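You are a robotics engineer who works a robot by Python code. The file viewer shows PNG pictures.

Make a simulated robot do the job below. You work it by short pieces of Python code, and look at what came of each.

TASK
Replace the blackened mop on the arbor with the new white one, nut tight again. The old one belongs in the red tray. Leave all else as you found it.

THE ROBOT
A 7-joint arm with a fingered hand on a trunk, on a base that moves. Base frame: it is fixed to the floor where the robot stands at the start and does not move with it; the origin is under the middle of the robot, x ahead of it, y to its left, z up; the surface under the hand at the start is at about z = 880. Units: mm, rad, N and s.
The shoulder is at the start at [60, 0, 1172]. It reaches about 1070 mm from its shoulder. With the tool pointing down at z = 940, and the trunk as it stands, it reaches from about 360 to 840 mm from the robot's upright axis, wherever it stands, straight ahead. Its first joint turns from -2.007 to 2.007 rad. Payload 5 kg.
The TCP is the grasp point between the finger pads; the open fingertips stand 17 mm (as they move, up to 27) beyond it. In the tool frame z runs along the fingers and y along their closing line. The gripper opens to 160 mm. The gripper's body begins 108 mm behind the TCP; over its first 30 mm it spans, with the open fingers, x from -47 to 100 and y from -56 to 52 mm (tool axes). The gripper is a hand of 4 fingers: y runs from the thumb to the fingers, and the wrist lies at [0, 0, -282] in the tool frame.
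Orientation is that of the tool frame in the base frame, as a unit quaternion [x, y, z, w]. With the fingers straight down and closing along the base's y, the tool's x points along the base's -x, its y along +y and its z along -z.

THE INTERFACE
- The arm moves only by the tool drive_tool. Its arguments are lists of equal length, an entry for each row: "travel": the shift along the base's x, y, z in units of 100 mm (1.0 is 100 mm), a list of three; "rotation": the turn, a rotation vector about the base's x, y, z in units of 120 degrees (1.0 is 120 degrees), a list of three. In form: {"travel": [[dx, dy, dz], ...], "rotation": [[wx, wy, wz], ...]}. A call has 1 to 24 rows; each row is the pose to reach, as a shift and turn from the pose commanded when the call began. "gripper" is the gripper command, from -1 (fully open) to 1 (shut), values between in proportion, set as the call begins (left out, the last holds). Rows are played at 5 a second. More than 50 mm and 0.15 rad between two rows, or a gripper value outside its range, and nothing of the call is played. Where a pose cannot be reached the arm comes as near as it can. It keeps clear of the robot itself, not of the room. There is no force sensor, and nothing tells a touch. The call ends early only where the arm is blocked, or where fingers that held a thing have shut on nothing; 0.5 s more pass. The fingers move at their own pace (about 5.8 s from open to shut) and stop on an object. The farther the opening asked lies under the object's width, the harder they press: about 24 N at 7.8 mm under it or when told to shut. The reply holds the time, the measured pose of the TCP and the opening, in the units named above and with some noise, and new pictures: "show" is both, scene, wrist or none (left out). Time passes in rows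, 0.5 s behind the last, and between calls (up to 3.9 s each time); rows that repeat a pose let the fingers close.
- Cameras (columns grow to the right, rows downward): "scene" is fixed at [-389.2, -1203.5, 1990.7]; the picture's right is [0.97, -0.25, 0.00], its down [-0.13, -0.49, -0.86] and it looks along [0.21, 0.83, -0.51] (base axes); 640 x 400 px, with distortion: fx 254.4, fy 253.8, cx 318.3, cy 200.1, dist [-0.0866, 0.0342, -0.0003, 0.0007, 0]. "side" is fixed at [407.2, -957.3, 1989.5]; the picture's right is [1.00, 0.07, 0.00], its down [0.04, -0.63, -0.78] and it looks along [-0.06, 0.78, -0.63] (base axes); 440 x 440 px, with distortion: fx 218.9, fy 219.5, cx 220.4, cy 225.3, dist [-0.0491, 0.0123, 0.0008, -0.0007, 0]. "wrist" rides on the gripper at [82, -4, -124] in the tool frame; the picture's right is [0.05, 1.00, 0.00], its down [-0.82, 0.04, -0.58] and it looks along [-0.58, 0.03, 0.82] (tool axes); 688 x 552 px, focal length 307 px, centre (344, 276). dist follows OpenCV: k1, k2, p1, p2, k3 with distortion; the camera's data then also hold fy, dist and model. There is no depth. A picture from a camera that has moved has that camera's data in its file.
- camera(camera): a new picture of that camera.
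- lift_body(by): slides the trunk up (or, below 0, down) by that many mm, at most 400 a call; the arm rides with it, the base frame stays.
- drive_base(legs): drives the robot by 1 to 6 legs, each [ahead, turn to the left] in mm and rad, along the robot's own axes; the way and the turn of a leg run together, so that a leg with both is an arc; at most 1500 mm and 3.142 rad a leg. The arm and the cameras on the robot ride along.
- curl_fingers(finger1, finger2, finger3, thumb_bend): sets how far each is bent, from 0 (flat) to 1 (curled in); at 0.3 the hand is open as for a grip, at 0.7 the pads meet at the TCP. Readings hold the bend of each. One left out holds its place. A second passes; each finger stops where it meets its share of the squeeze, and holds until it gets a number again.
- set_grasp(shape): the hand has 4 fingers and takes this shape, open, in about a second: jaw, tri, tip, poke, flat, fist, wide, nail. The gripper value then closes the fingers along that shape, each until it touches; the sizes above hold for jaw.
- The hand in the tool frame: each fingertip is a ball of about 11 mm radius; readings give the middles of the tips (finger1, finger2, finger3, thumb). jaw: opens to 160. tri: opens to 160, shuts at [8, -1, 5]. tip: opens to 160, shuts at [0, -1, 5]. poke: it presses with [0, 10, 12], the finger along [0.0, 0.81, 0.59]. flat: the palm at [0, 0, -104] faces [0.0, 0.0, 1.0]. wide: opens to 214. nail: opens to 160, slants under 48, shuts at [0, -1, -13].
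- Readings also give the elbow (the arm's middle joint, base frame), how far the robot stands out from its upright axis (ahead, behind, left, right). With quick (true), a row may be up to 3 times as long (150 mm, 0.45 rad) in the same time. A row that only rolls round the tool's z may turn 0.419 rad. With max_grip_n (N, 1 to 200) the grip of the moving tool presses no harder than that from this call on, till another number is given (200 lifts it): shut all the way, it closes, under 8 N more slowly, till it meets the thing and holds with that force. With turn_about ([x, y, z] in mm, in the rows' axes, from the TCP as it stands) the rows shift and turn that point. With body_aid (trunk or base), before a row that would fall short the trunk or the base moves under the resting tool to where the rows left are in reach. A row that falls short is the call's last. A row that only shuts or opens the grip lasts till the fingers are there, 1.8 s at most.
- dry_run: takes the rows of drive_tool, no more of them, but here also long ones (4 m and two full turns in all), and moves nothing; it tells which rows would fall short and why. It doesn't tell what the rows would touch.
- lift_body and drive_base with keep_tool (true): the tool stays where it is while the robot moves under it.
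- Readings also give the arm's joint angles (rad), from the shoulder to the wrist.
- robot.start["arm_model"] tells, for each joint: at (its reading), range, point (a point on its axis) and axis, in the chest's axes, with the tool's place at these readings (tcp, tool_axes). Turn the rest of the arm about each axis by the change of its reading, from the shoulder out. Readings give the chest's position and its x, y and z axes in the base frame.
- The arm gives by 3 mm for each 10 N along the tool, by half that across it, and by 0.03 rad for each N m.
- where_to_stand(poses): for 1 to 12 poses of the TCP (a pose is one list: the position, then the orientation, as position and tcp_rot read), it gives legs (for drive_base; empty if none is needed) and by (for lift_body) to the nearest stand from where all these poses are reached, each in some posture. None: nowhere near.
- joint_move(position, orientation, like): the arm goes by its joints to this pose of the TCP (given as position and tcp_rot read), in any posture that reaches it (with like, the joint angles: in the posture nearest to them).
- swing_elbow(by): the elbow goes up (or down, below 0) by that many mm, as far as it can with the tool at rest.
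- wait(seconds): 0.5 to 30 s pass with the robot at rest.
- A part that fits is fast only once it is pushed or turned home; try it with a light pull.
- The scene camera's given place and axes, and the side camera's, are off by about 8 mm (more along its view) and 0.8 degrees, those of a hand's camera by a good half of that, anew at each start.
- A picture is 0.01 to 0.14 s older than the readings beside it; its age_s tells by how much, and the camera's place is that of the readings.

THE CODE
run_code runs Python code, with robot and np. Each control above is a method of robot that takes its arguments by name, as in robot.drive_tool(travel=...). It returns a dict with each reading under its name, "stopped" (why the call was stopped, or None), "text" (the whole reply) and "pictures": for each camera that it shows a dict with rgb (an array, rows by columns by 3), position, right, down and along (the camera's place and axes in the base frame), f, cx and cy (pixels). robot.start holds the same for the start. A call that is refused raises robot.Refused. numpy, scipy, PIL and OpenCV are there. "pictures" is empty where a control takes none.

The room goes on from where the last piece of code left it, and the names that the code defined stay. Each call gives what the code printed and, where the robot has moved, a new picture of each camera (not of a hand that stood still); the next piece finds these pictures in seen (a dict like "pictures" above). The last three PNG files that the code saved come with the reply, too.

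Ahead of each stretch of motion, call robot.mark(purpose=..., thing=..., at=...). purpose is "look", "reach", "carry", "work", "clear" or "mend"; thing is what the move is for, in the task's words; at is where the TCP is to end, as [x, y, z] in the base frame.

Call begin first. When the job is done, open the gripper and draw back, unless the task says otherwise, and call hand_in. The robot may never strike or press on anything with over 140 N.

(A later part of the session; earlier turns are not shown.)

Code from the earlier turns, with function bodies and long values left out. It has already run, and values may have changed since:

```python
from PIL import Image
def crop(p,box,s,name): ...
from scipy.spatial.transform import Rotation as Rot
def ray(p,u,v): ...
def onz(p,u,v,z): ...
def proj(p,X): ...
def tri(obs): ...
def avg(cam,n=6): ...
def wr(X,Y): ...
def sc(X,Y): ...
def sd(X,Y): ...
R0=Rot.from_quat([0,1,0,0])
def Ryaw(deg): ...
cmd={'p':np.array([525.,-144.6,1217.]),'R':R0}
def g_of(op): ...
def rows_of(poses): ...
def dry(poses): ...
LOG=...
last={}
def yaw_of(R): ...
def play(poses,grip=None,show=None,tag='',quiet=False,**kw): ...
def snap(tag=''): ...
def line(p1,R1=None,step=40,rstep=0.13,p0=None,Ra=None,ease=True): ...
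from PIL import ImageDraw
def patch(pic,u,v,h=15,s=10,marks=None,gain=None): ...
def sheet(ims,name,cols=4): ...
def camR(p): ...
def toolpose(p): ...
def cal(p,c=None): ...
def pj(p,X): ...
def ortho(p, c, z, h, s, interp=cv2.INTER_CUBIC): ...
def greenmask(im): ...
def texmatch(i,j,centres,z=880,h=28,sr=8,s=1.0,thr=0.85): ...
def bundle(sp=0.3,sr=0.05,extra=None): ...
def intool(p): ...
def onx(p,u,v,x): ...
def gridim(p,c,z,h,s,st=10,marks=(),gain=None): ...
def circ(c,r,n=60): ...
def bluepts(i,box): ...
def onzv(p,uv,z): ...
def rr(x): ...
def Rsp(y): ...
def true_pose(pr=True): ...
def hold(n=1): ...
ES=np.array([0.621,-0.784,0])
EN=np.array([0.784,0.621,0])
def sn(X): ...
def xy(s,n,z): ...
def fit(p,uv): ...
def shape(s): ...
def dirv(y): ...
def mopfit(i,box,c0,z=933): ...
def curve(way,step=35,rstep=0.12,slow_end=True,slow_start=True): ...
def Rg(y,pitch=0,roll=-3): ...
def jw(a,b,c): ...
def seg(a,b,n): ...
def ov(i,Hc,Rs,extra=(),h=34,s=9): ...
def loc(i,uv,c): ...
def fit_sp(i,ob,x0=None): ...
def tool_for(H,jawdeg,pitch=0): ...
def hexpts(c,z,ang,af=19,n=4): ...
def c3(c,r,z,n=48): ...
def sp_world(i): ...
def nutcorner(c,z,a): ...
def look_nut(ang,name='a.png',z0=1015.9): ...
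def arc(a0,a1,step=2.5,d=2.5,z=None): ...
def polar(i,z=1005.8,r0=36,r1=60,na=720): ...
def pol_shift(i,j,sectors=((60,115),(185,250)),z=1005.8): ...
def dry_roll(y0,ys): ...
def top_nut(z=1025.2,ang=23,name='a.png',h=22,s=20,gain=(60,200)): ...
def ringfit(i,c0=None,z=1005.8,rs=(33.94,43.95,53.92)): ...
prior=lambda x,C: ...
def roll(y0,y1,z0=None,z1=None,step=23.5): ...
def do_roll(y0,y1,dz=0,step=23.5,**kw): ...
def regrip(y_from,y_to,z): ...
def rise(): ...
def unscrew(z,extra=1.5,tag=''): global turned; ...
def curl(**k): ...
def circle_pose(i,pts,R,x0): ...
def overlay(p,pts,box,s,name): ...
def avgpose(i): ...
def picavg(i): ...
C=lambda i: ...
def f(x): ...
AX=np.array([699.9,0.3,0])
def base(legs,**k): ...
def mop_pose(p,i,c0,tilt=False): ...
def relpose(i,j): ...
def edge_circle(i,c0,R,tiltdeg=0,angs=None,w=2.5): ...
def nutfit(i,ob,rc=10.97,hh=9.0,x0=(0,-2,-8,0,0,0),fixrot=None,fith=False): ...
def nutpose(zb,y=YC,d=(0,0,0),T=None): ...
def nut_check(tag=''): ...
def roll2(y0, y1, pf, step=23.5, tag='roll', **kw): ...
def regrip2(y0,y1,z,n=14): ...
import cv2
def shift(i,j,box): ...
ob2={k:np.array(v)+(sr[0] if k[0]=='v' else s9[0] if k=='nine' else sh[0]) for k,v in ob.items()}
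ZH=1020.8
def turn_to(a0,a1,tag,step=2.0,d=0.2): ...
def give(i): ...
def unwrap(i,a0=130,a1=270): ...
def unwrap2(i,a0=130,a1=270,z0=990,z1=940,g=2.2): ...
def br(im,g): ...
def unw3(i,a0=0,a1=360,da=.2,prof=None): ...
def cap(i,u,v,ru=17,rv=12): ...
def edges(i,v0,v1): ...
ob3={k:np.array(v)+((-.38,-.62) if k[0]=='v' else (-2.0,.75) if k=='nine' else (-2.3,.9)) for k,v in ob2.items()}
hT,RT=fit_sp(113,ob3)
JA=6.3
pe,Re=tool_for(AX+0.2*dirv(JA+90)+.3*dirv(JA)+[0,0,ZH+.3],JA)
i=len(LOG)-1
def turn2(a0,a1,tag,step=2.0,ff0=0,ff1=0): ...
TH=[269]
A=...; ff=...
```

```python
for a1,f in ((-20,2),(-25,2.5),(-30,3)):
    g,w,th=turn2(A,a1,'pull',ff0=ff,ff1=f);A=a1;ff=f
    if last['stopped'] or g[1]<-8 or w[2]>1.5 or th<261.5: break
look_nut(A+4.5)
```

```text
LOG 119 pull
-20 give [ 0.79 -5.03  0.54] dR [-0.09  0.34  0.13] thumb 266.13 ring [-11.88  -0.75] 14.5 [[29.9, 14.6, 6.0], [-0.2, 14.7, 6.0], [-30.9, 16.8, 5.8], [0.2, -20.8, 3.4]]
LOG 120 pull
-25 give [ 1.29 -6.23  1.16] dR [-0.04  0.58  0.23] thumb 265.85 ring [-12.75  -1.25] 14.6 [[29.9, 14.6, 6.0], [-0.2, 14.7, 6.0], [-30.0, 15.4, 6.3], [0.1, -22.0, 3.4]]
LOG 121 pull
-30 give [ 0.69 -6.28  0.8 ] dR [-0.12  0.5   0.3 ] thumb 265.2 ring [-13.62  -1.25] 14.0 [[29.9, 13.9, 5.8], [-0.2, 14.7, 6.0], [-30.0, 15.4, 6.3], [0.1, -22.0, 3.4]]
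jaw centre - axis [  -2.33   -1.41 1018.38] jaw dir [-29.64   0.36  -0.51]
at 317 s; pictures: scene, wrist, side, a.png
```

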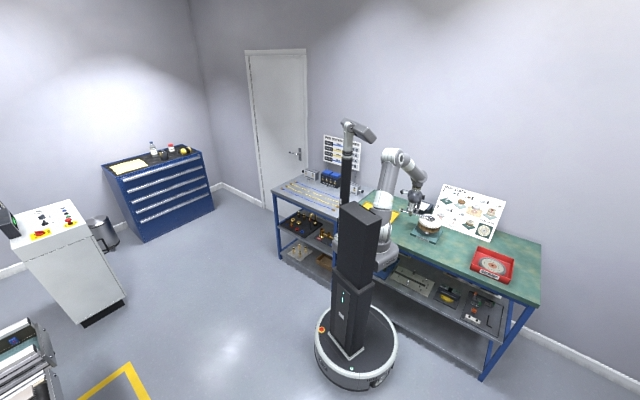

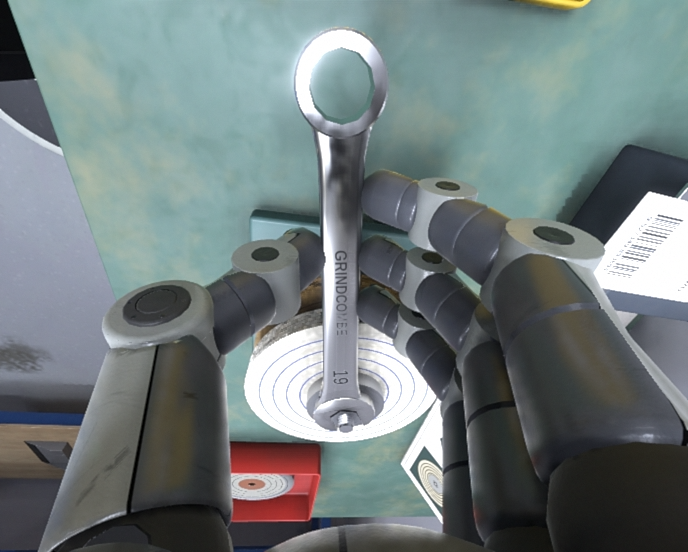

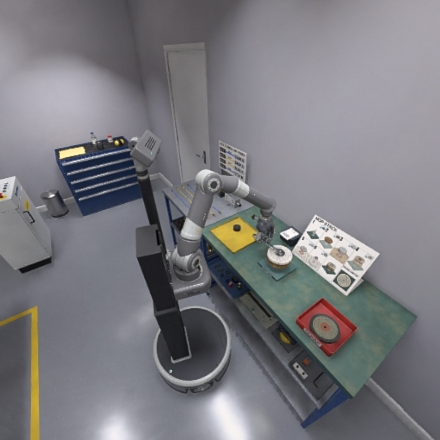

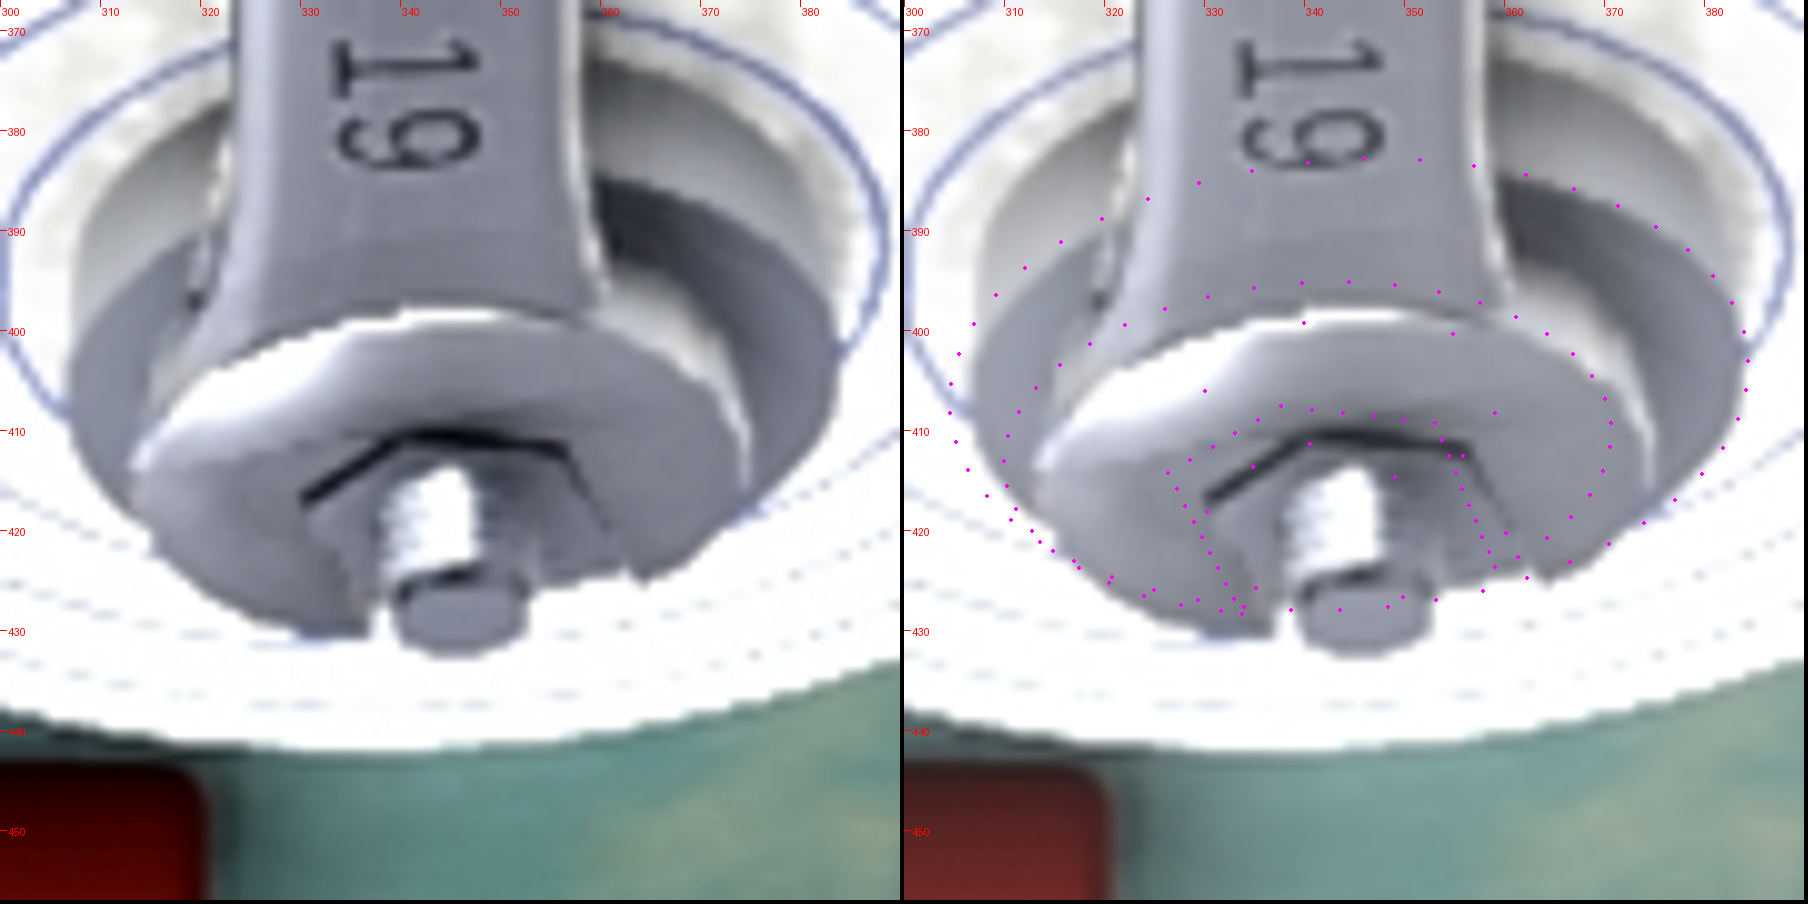

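```python
def snim(i,s0,s1,n0,n1,z,k=2.4,marks=()):
    p=C(i);S,N=np.meshgrid(np.arange(s0,s1,1/k),np.arange(n1,n0,-1/k))
    X=xy(0,0,z)+S[...,None]*np.r_[ES[:2],0]+N[...,None]*np.r_[EN[:2],0]
    uv=pj(p,X.reshape(-1,3)).reshape(*S.shape,2).astype(np.float32)-.5
    im=Image.fromarray(cv2.remap(p['rgb'],uv[...,0],uv[...,1],cv2.INTER_CUBIC));d=ImageDraw.Draw(im)
    for s in range(int(np.ceil(s0/20))*20,s1,20):
        d.text(((s-s0)*k+2,8),str(s),fill='red');d.line([((s-s0)*k,0),((s-s0)*k,8)],fill='red')
        for n in range(int(np.ceil(n0/20))*20,n1,20): d.ellipse([(s-s0)*k-.6,(n1-n)*k-.6,(s-s0)*k+.6,(n1-n)*k+.6],fill='red')
    for n in range(int(np.ceil(n0/20))*20,n1,20): d.text((2,(n1-n)*k-4),str(n),fill='red')
    for m in marks: d.ellipse([(m[0]-s0)*k-1,(n1-m[1])*k-1,(m[0]-s0)*k+1,(n1-m[1])*k+1],fill=(255,0,255))
    d.text((30,25),f"{i} {LOG[i]['tag']}",fill='blue');return im
sheet([snim(i,-80,300,-120,260,898) for i in (1,2,63,99)],'a.png',2)
```

```text
at 317 s; pictures: a.png
```

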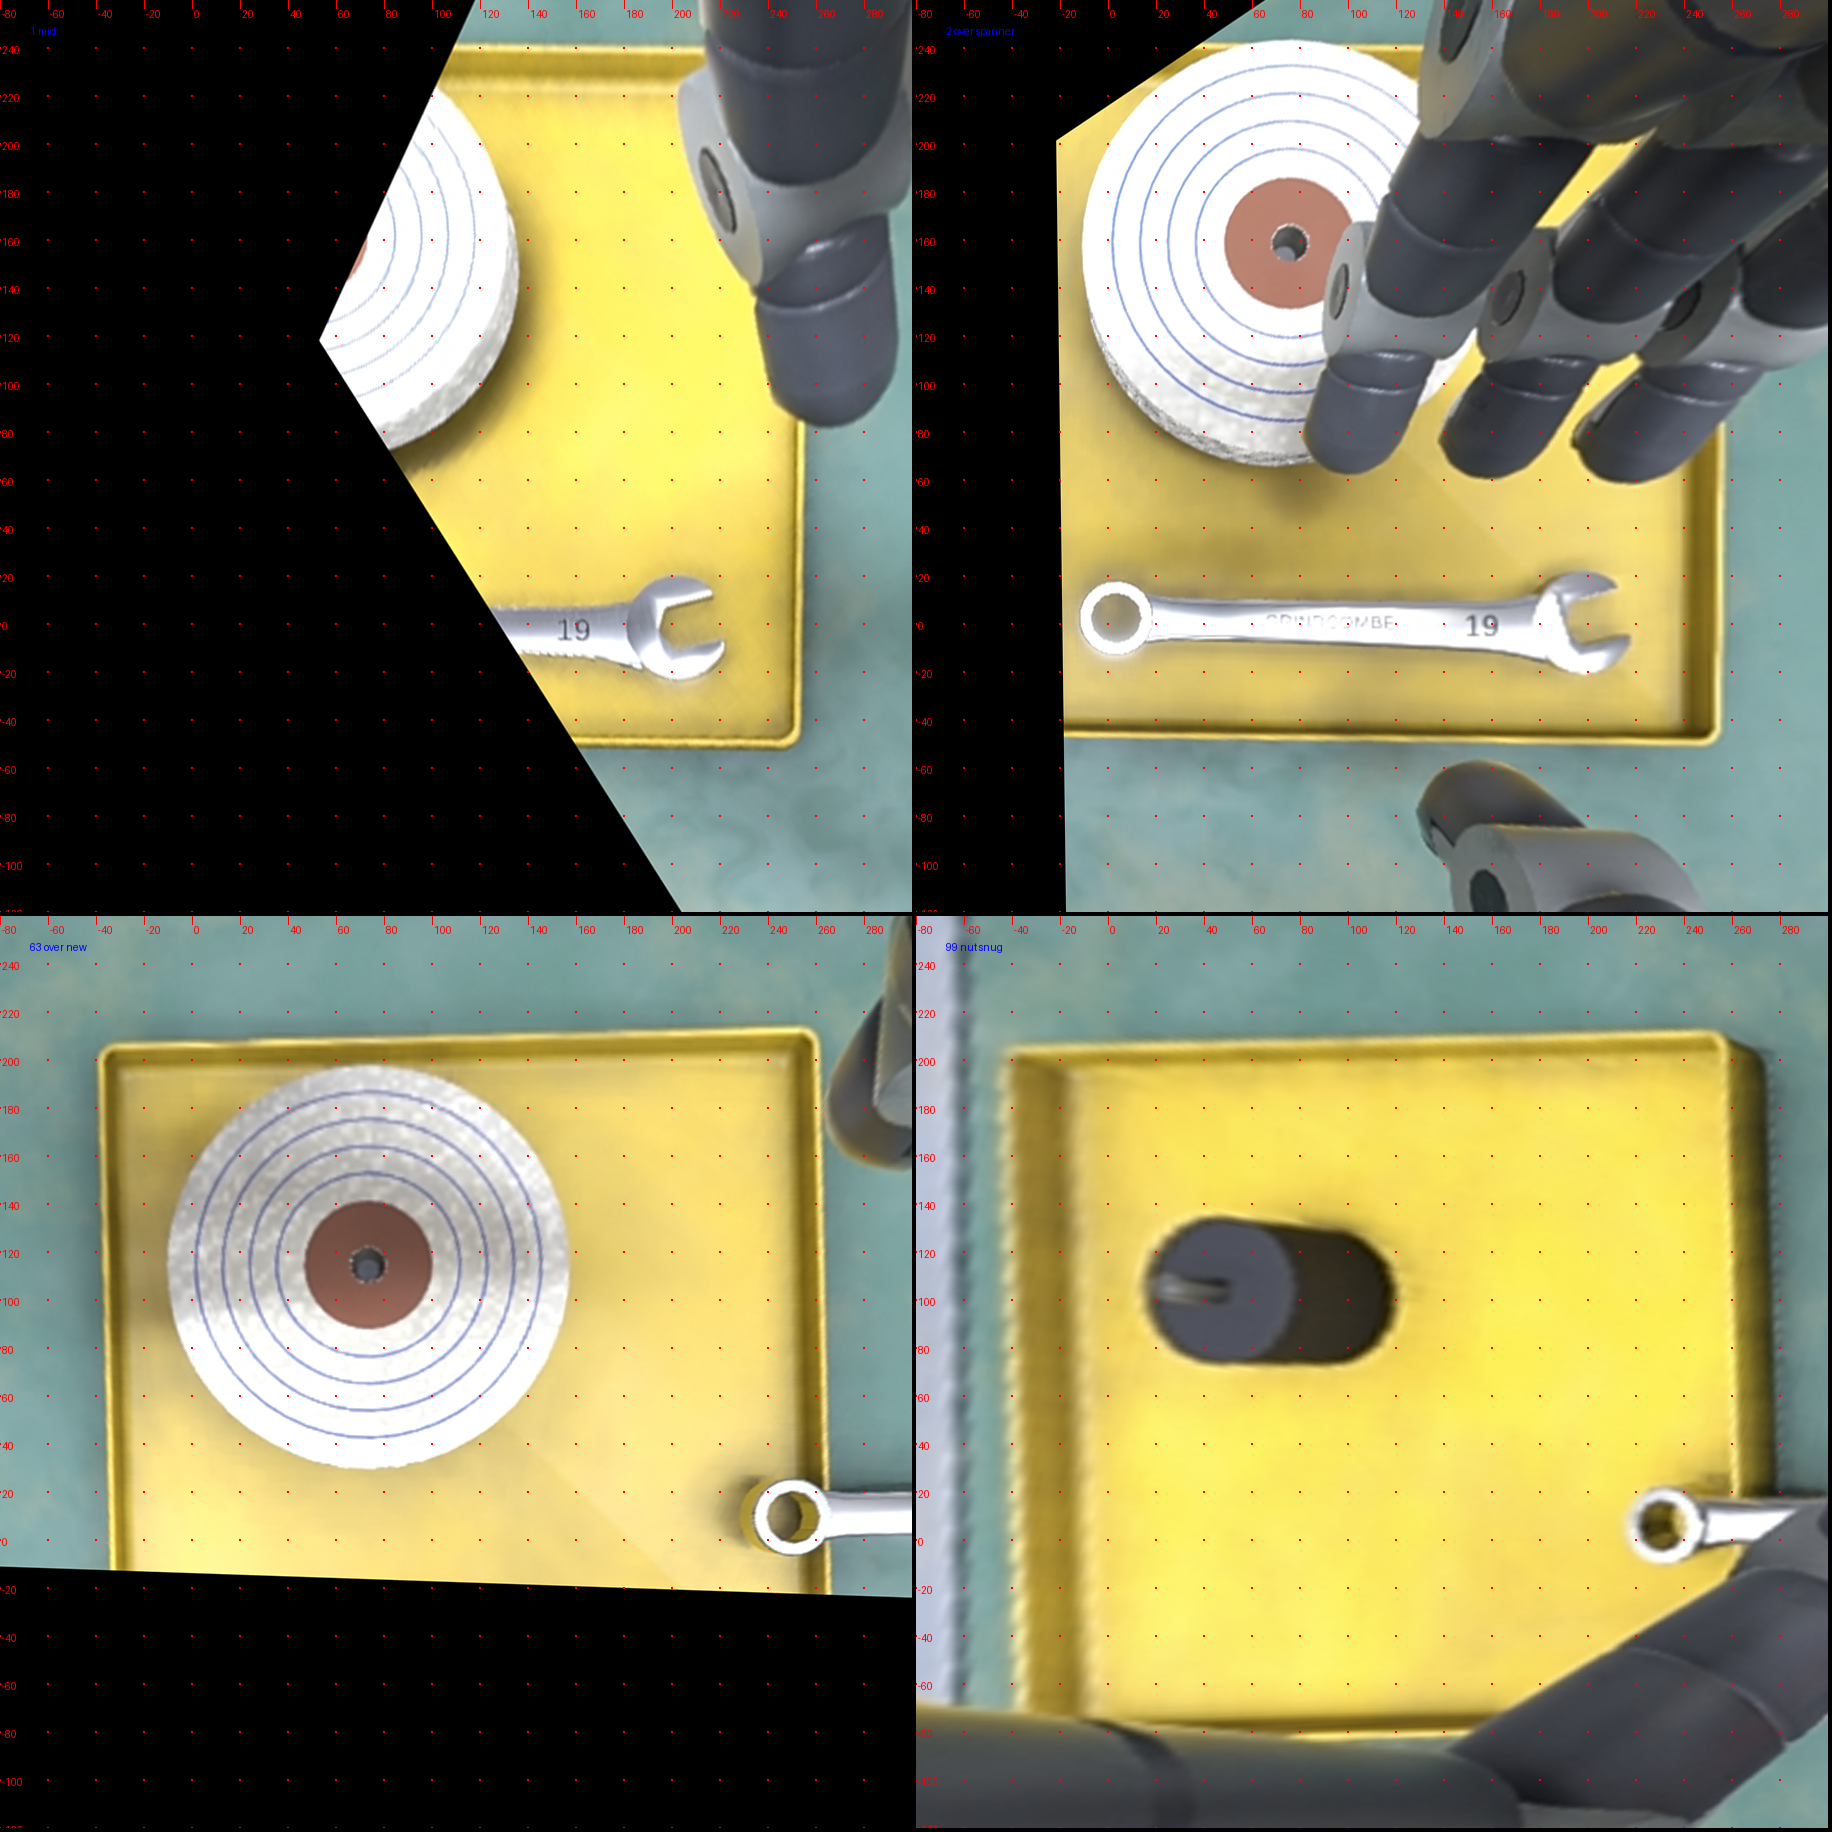

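```python
JB=-26.4;DN=-25.5
P=[tool_for(AX-d*dirv(DN)+f*dirv(DN+75)+[0,0,ZH+.5+dz],a) for d,dz,a,f in ((0,0,-28.5,2.2),(.3,0,-27,1.3),(1,0,JB,1.0),(5,0,JB,1.0),(13,0,JB,1.0),(23,.5,JB,1),(35,3,JB,1),(46,7,JB,1))]
robot.mark(purpose='clear',thing='nut',at=P[-1][0].tolist())
play(P,show='wrist',tag='off nut');i=len(LOG)-1
print(give(i),last['fingertips'],shift(113,i,(304,28,404,132)),shift(102,i,(332,366,354,390)))
look_nut(-25.5)
if not last['stopped'] and last['opening']>12:
    pT,RTT=tool_for(xy(212.7,-20,900),-49.9+15);pT[2]=903;print(sn(pT),(RTT*R0.inv()).as_euler('ZYX',degrees=True))
    P=curve([(xy(270,45,1030),None),(xy(130,-15,990),RTT),(pT+[0,0,30],RTT)],step=36)
    print([(round((p+R.apply(hT))[2]),round(np.linalg.norm((p+R.apply(hT)-AX)[:2]))) for p,R in P])
    robot.mark(purpose='carry',thing='spanner',at=pT.tolist())
    play(P,show='wrist',tag='over tray')
```

```text
off nut t 319.2 pos [558.6, 108.2, 1029.9] dp [-0.3 -0.5 -1. ] dR [-0.14  0.13 -0.43] open 14.8 q [-0.784, 0.342, -0.51, 1.95, -0.044, 0.986, -0.545]
LOG 122 off nut
(array([ 0.73, -0.51,  1.09]), array([-0.05,  0.11, -0.37])) [[29.0, 16.3, 6.1], [-0.1, 16.4, 5.5], [-29.9, 17.4, 6.7], [-0.1, -19.8, 4.4]] (array([3.88, 0.  ]), 0.7497934103012085) (array([-14.  ,   1.75]), 0.740525484085083)
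jaw centre - axis [ -42.69   20.8  1026.9 ] jaw dir [-26.72   0.08  -0.05]
[ 79.67 -24.31 903.  ] [-51.53  -0.62   3.27]
[(1028, 57), (1028, 80), (1027, 113), (1025, 146), (1018, 181), (1009, 217), (997, 250), (983, 278), (960, 302), (940, 316), (930, 322)]
over tray t 321.8 pos [340.1, 269.1, 931.8] dp [ 0.4 -1.7 -1.2] dR [0.28 0.15 0.18] open 15.6 q [-1.253, 0.539, -0.414, 1.948, 0.073, 0.775, 0.175]
LOG 123 over tray
at 322 s; pictures: scene, wrist, side, a.png
```

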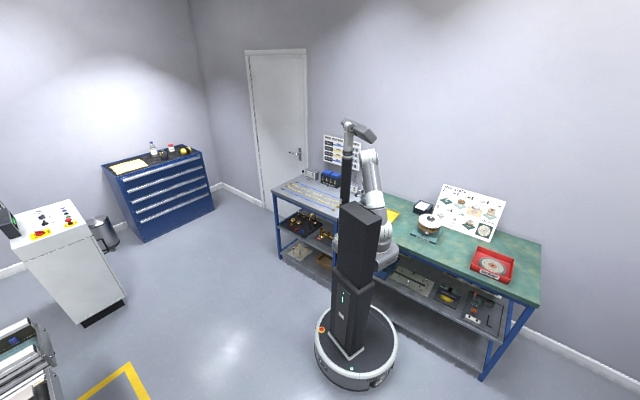

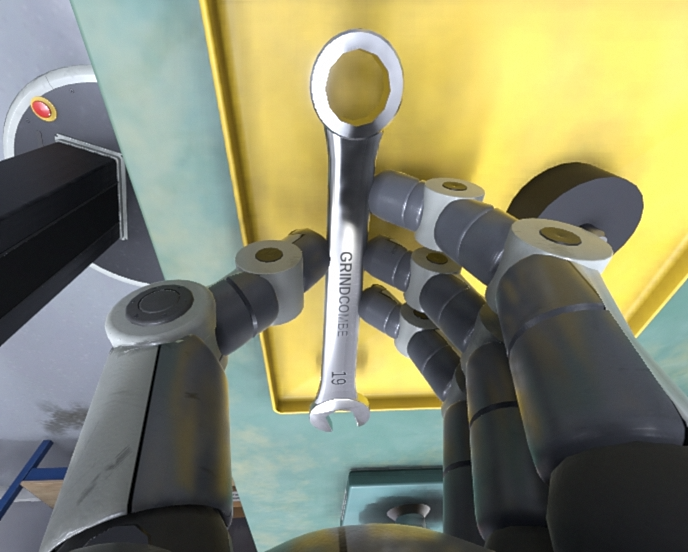

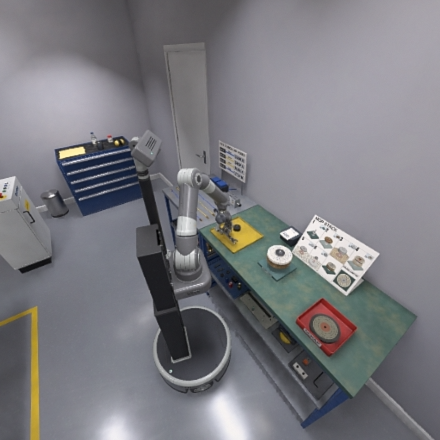

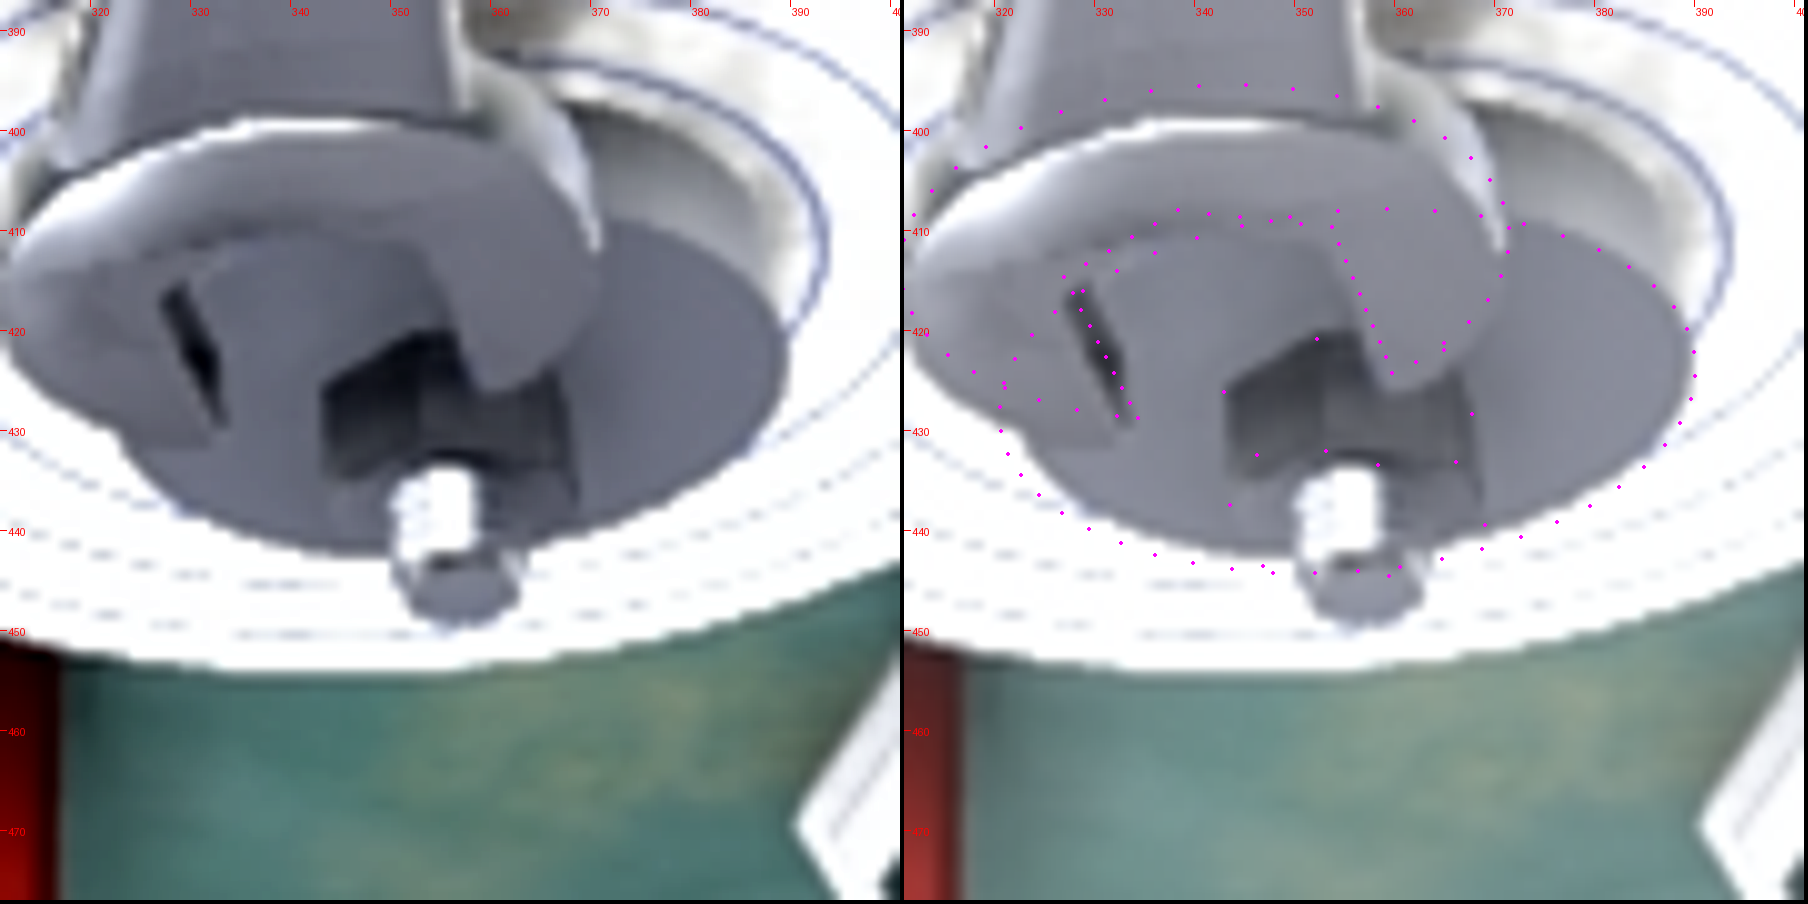

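```python
RTT2=Rot.from_euler('z',0.7,degrees=True)*RTT
play(line(pT+[0,0,-.3],RTT2,step=9),tag='down')
robot.mark(purpose='clear',thing='spanner',at=pT.tolist())
play(hold(),grip=g_of(30),show='wrist',tag='let go');print(last['fingertips'])
sheet([snim(i,-80,300,-120,160,898) for i in (len(LOG)-2,len(LOG)-1)],'a.png',2)
```

```text
down t 323.1 pos [339.6, 272.1, 903.5] dp [-0.1  1.3  0.8] dR [ 0.22  0.31 -0.26] open 15.2 q [-1.22, 0.593, -0.377, 1.95, 0.122, 0.709, 0.166]
let go t 324.3 pos [339.6, 271.4, 904.0] dp [-0.1  0.6  1.3] dR [ 0.22  0.31 -0.26] open 31.3 q [-1.22, 0.593, -0.379, 1.95, 0.12, 0.71, 0.166]
LOG 124 let go
[[29.5, 25.2, 7.6], [0.3, 25.0, 6.9], [-30.1, 25.5, 7.1], [-0.1, -28.0, 3.3]]
at 324 s; pictures: scene, wrist, side, a.png
```

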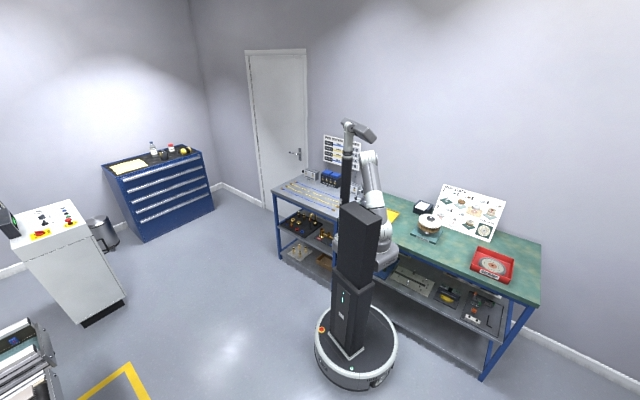

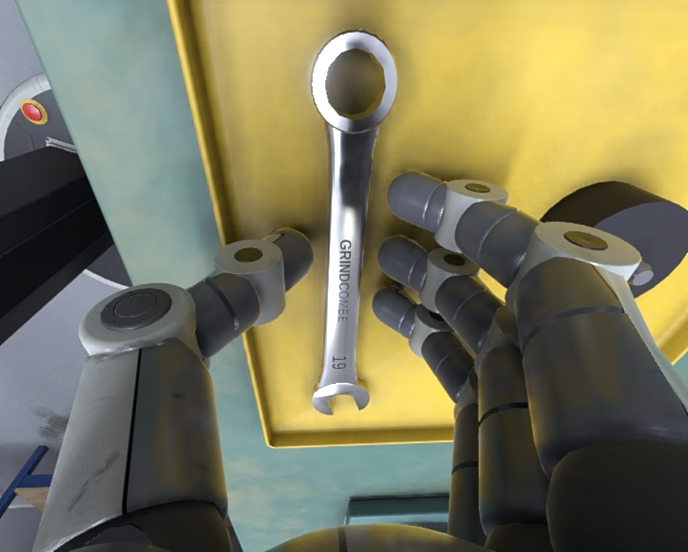

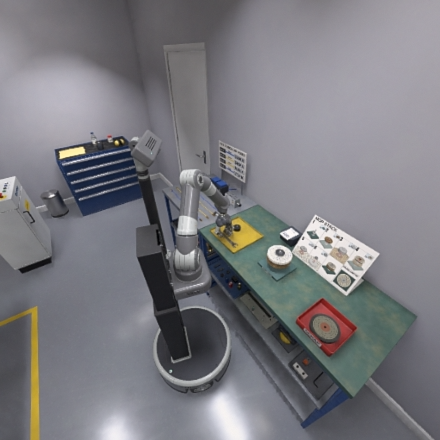

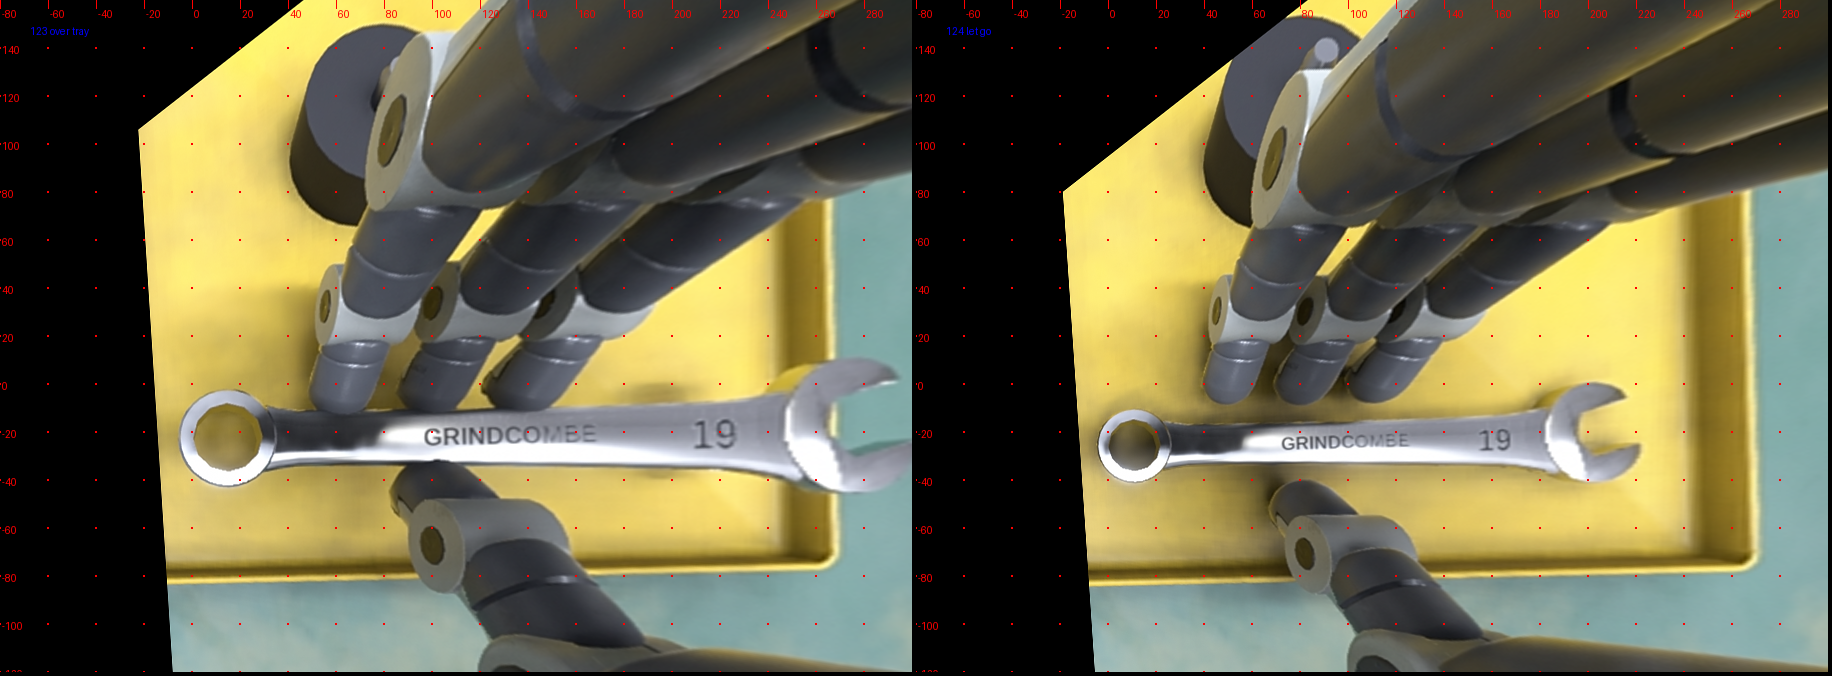

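```python
RP=Rg(-51,0,-15);TT=np.array([0,-23.8,3.6])
def thumb_at(s,n,z): return xy(s,n,z)-RP.apply(TT)
p_pre=thumb_at(105,-98,894.5)
P=curve([(cmd['p']+[0,0,24],None),(thumb_at(100,-90,922),RP),(thumb_at(105,-98,910),RP),(p_pre,RP)],step=16,rstep=.08)
for p,R in P:
    f=p+R.apply([0,21.5,7]);t=p+R.apply(TT);print(sn(t).round(1),sn(f).round(1))
r=dry(P+[(thumb_at(90.5,-60.5,894.5),RP)])
if 'every row' in r['text']:
    robot.mark(purpose='mend',thing='yellow tray',at=p_pre.tolist())
    play(P,grip=g_of(22),show='wrist',tag='at rim');print(last['fingertips'])
    sheet([snim(len(LOG)-1,-80,300,-140,140,898)],'a.png',1)
```

```text
[ 80.  -47.9 904.5] [ 79.4  -2.4 903.7]
[ 80.  -47.9 916.5] [ 79.4  -2.4 915.7]
[ 80.6 -49.2 922.3] [ 80.   -3.7 922.6]
[ 86.  -61.2 923. ] [ 85.4 -15.9 926.2]
[ 93.9 -78.3 922.9] [ 93.4 -33.2 928.8]
[100.6 -91.  921.8] [100.1 -46.4 930.2]
[105.  -98.  909.2] [104.6 -53.4 917.7]
[105.  -98.  899.2] [104.6 -53.4 907.7]
[105.  -98.  894.5] [104.6 -53.4 902.9]
every row is in reach
fingertips at the last pose, as now bent (base frame): [[338.0, 294.0, 904.0], [356.0, 270.0, 904.0], [374.0, 246.0, 904.0], [315.0, 237.0, 894.0]]
at rim t 326.4 pos [314.8, 218.1, 904.4] dp [-0.  -0.9  0.3] dR [ 0.1   0.12 -0.15] open 21.2 q [-1.461, 0.454, -0.501, 2.278, 0.094, 0.3, 0.482]
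LOG 125 at rim
[[30.3, 20.6, 7.1], [-0.2, 21.1, 5.9], [-30.2, 21.3, 6.8], [-0.7, -24.0, 3.5]]
at 326 s; pictures: scene, wrist, side, a.png
```

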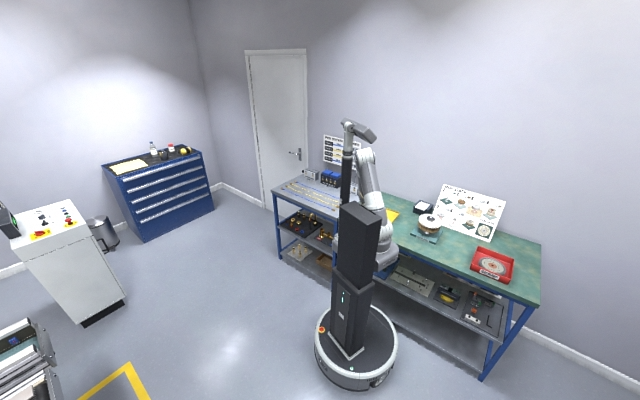

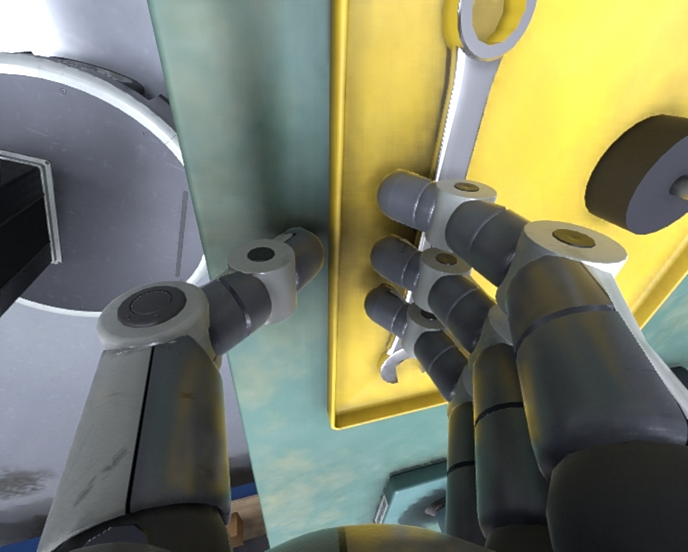

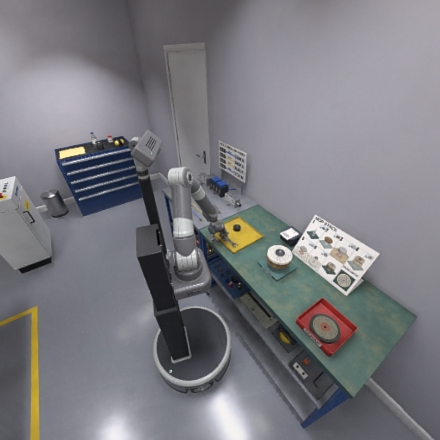

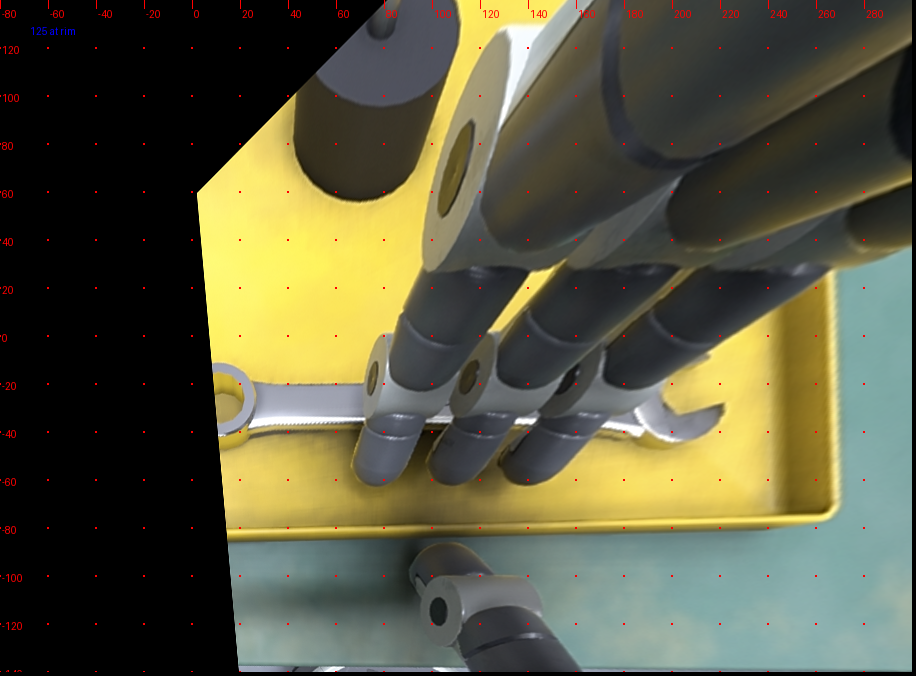

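```python
robot.mark(purpose='mend',thing='yellow tray',at=thumb_at(90.5,-60.3,894.5).tolist())
play(line(thumb_at(95.5,-73,894.5),RP,step=6),show='wrist',tag='push1')
sheet([snim(len(LOG)-1,-20,280,-110,60,898,k=5,marks=[(s,-47-(s+20)*3/270) for s in range(-20,255,10)]+[(254.5,n) for n in range(-50,60,10)])],'a.png',1)
```

```text
push1 t 328.0 pos [327.2, 239.7, 905.9] dp [-1.3 -2.3  1.8] dR [ 0.1   0.39 -0.23] open 20.7 q [-1.401, 0.49, -0.468, 2.199, 0.094, 0.346, 0.44]
LOG 126 push1
at 328 s; pictures: scene, wrist, side, a.png
```

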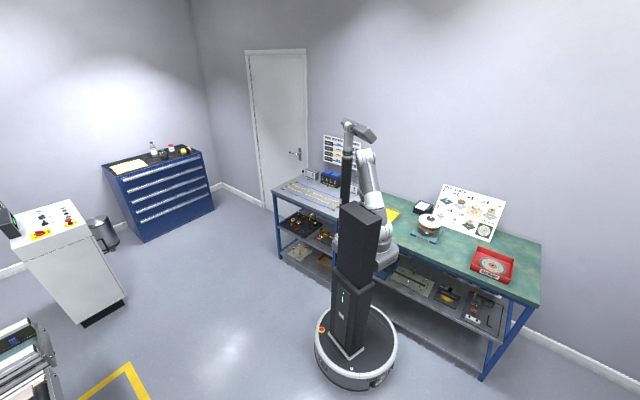

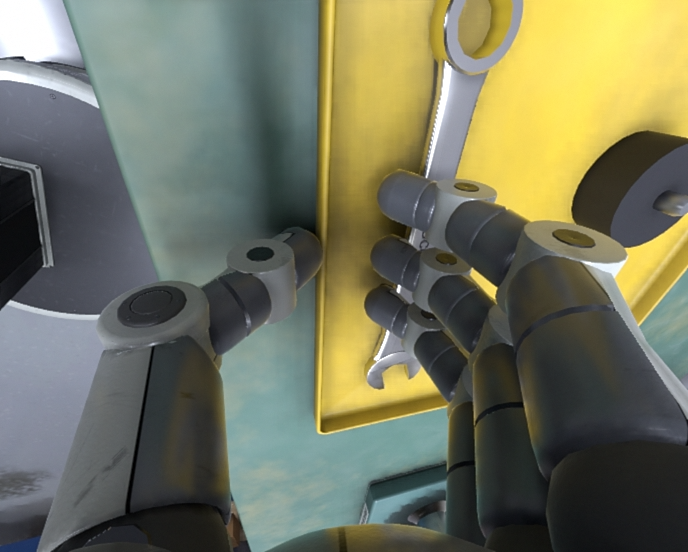

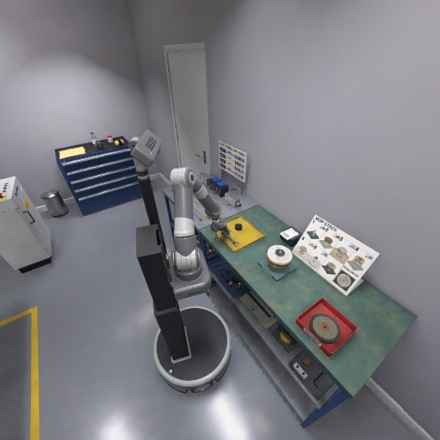

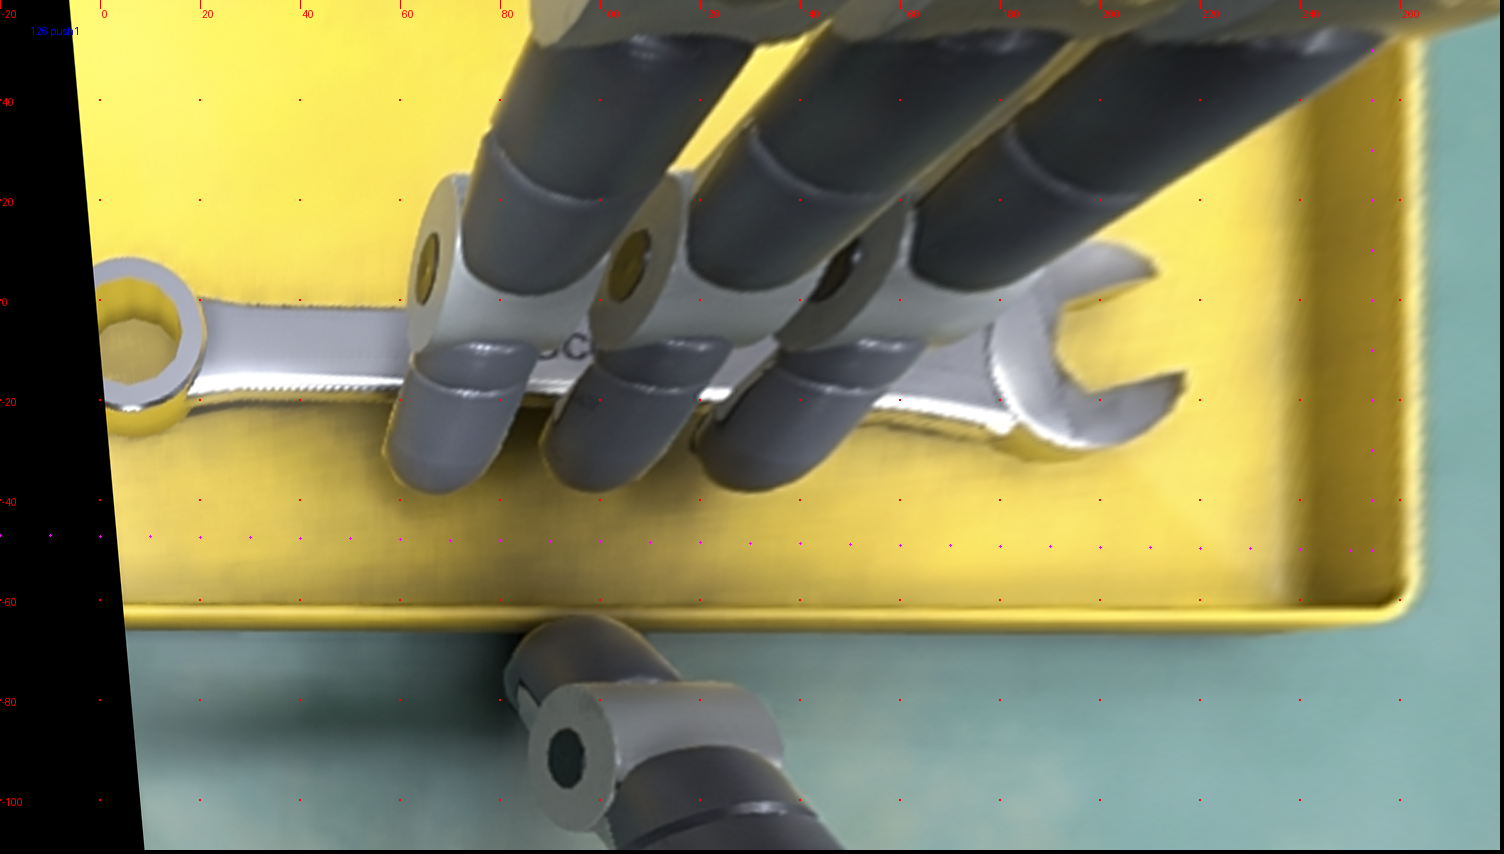

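```python
pe=thumb_at(91.5,-57.3,894.5)
robot.mark(purpose='mend',thing='yellow tray',at=pe.tolist())
play(line(pe,RP,step=6),show='wrist',tag='push2')
MK=[(s,-47-(s+20)*3/270) for s in range(-40,255,10)]+[(254.5,n) for n in range(-50,240,10)]
sheet([snim(len(LOG)-1,-20,280,-110,60,898,k=5,marks=MK)],'a.png',1)
pf=xy(150,-45,1130);Rf=Ryaw(-45)
P=curve([(thumb_at(91.5,-63,906),RP),(thumb_at(98,-66,960),Rg(-50,0,-10)),(pf,Rf)],step=22)
r=dry(P)
if 'every row' in r['text']:
    robot.mark(purpose='clear',thing='yellow tray',at=pf.tolist())
    play(P,grip=-1,show='wrist',tag='clear')
    sheet([snim(len(LOG)-1,-80,300,-120,260,898,marks=MK),snim(2,-80,300,-120,260,898,marks=MK)],'b.png',2)
```

```text
push2 t 329.1 pos [338.5, 254.8, 905.9] dp [ 0.2 -0.1  1.8] dR [ 0.1   0.39 -0.23] open 20.3 q [-1.368, 0.513, -0.454, 2.154, 0.093, 0.368, 0.417]
LOG 127 push2
every row is in reach
fingertips at the last pose, as now bent (base frame): [[361.0, 238.0, 1123.0], [382.0, 217.0, 1124.0], [403.0, 196.0, 1123.0], [351.0, 186.0, 1126.0]]
clear t 332.2 pos [367.3, 202.6, 1129.0] dp [ 0.1 -0.2 -1. ] dR [ 0.41  0.08 -0.13] open 159.8 q [-1.239, 0.147, -0.497, 1.901, -0.284, 1.307, -0.07]
LOG 128 clear
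at 332 s; pictures: scene, wrist, side, a.png, b.png
```

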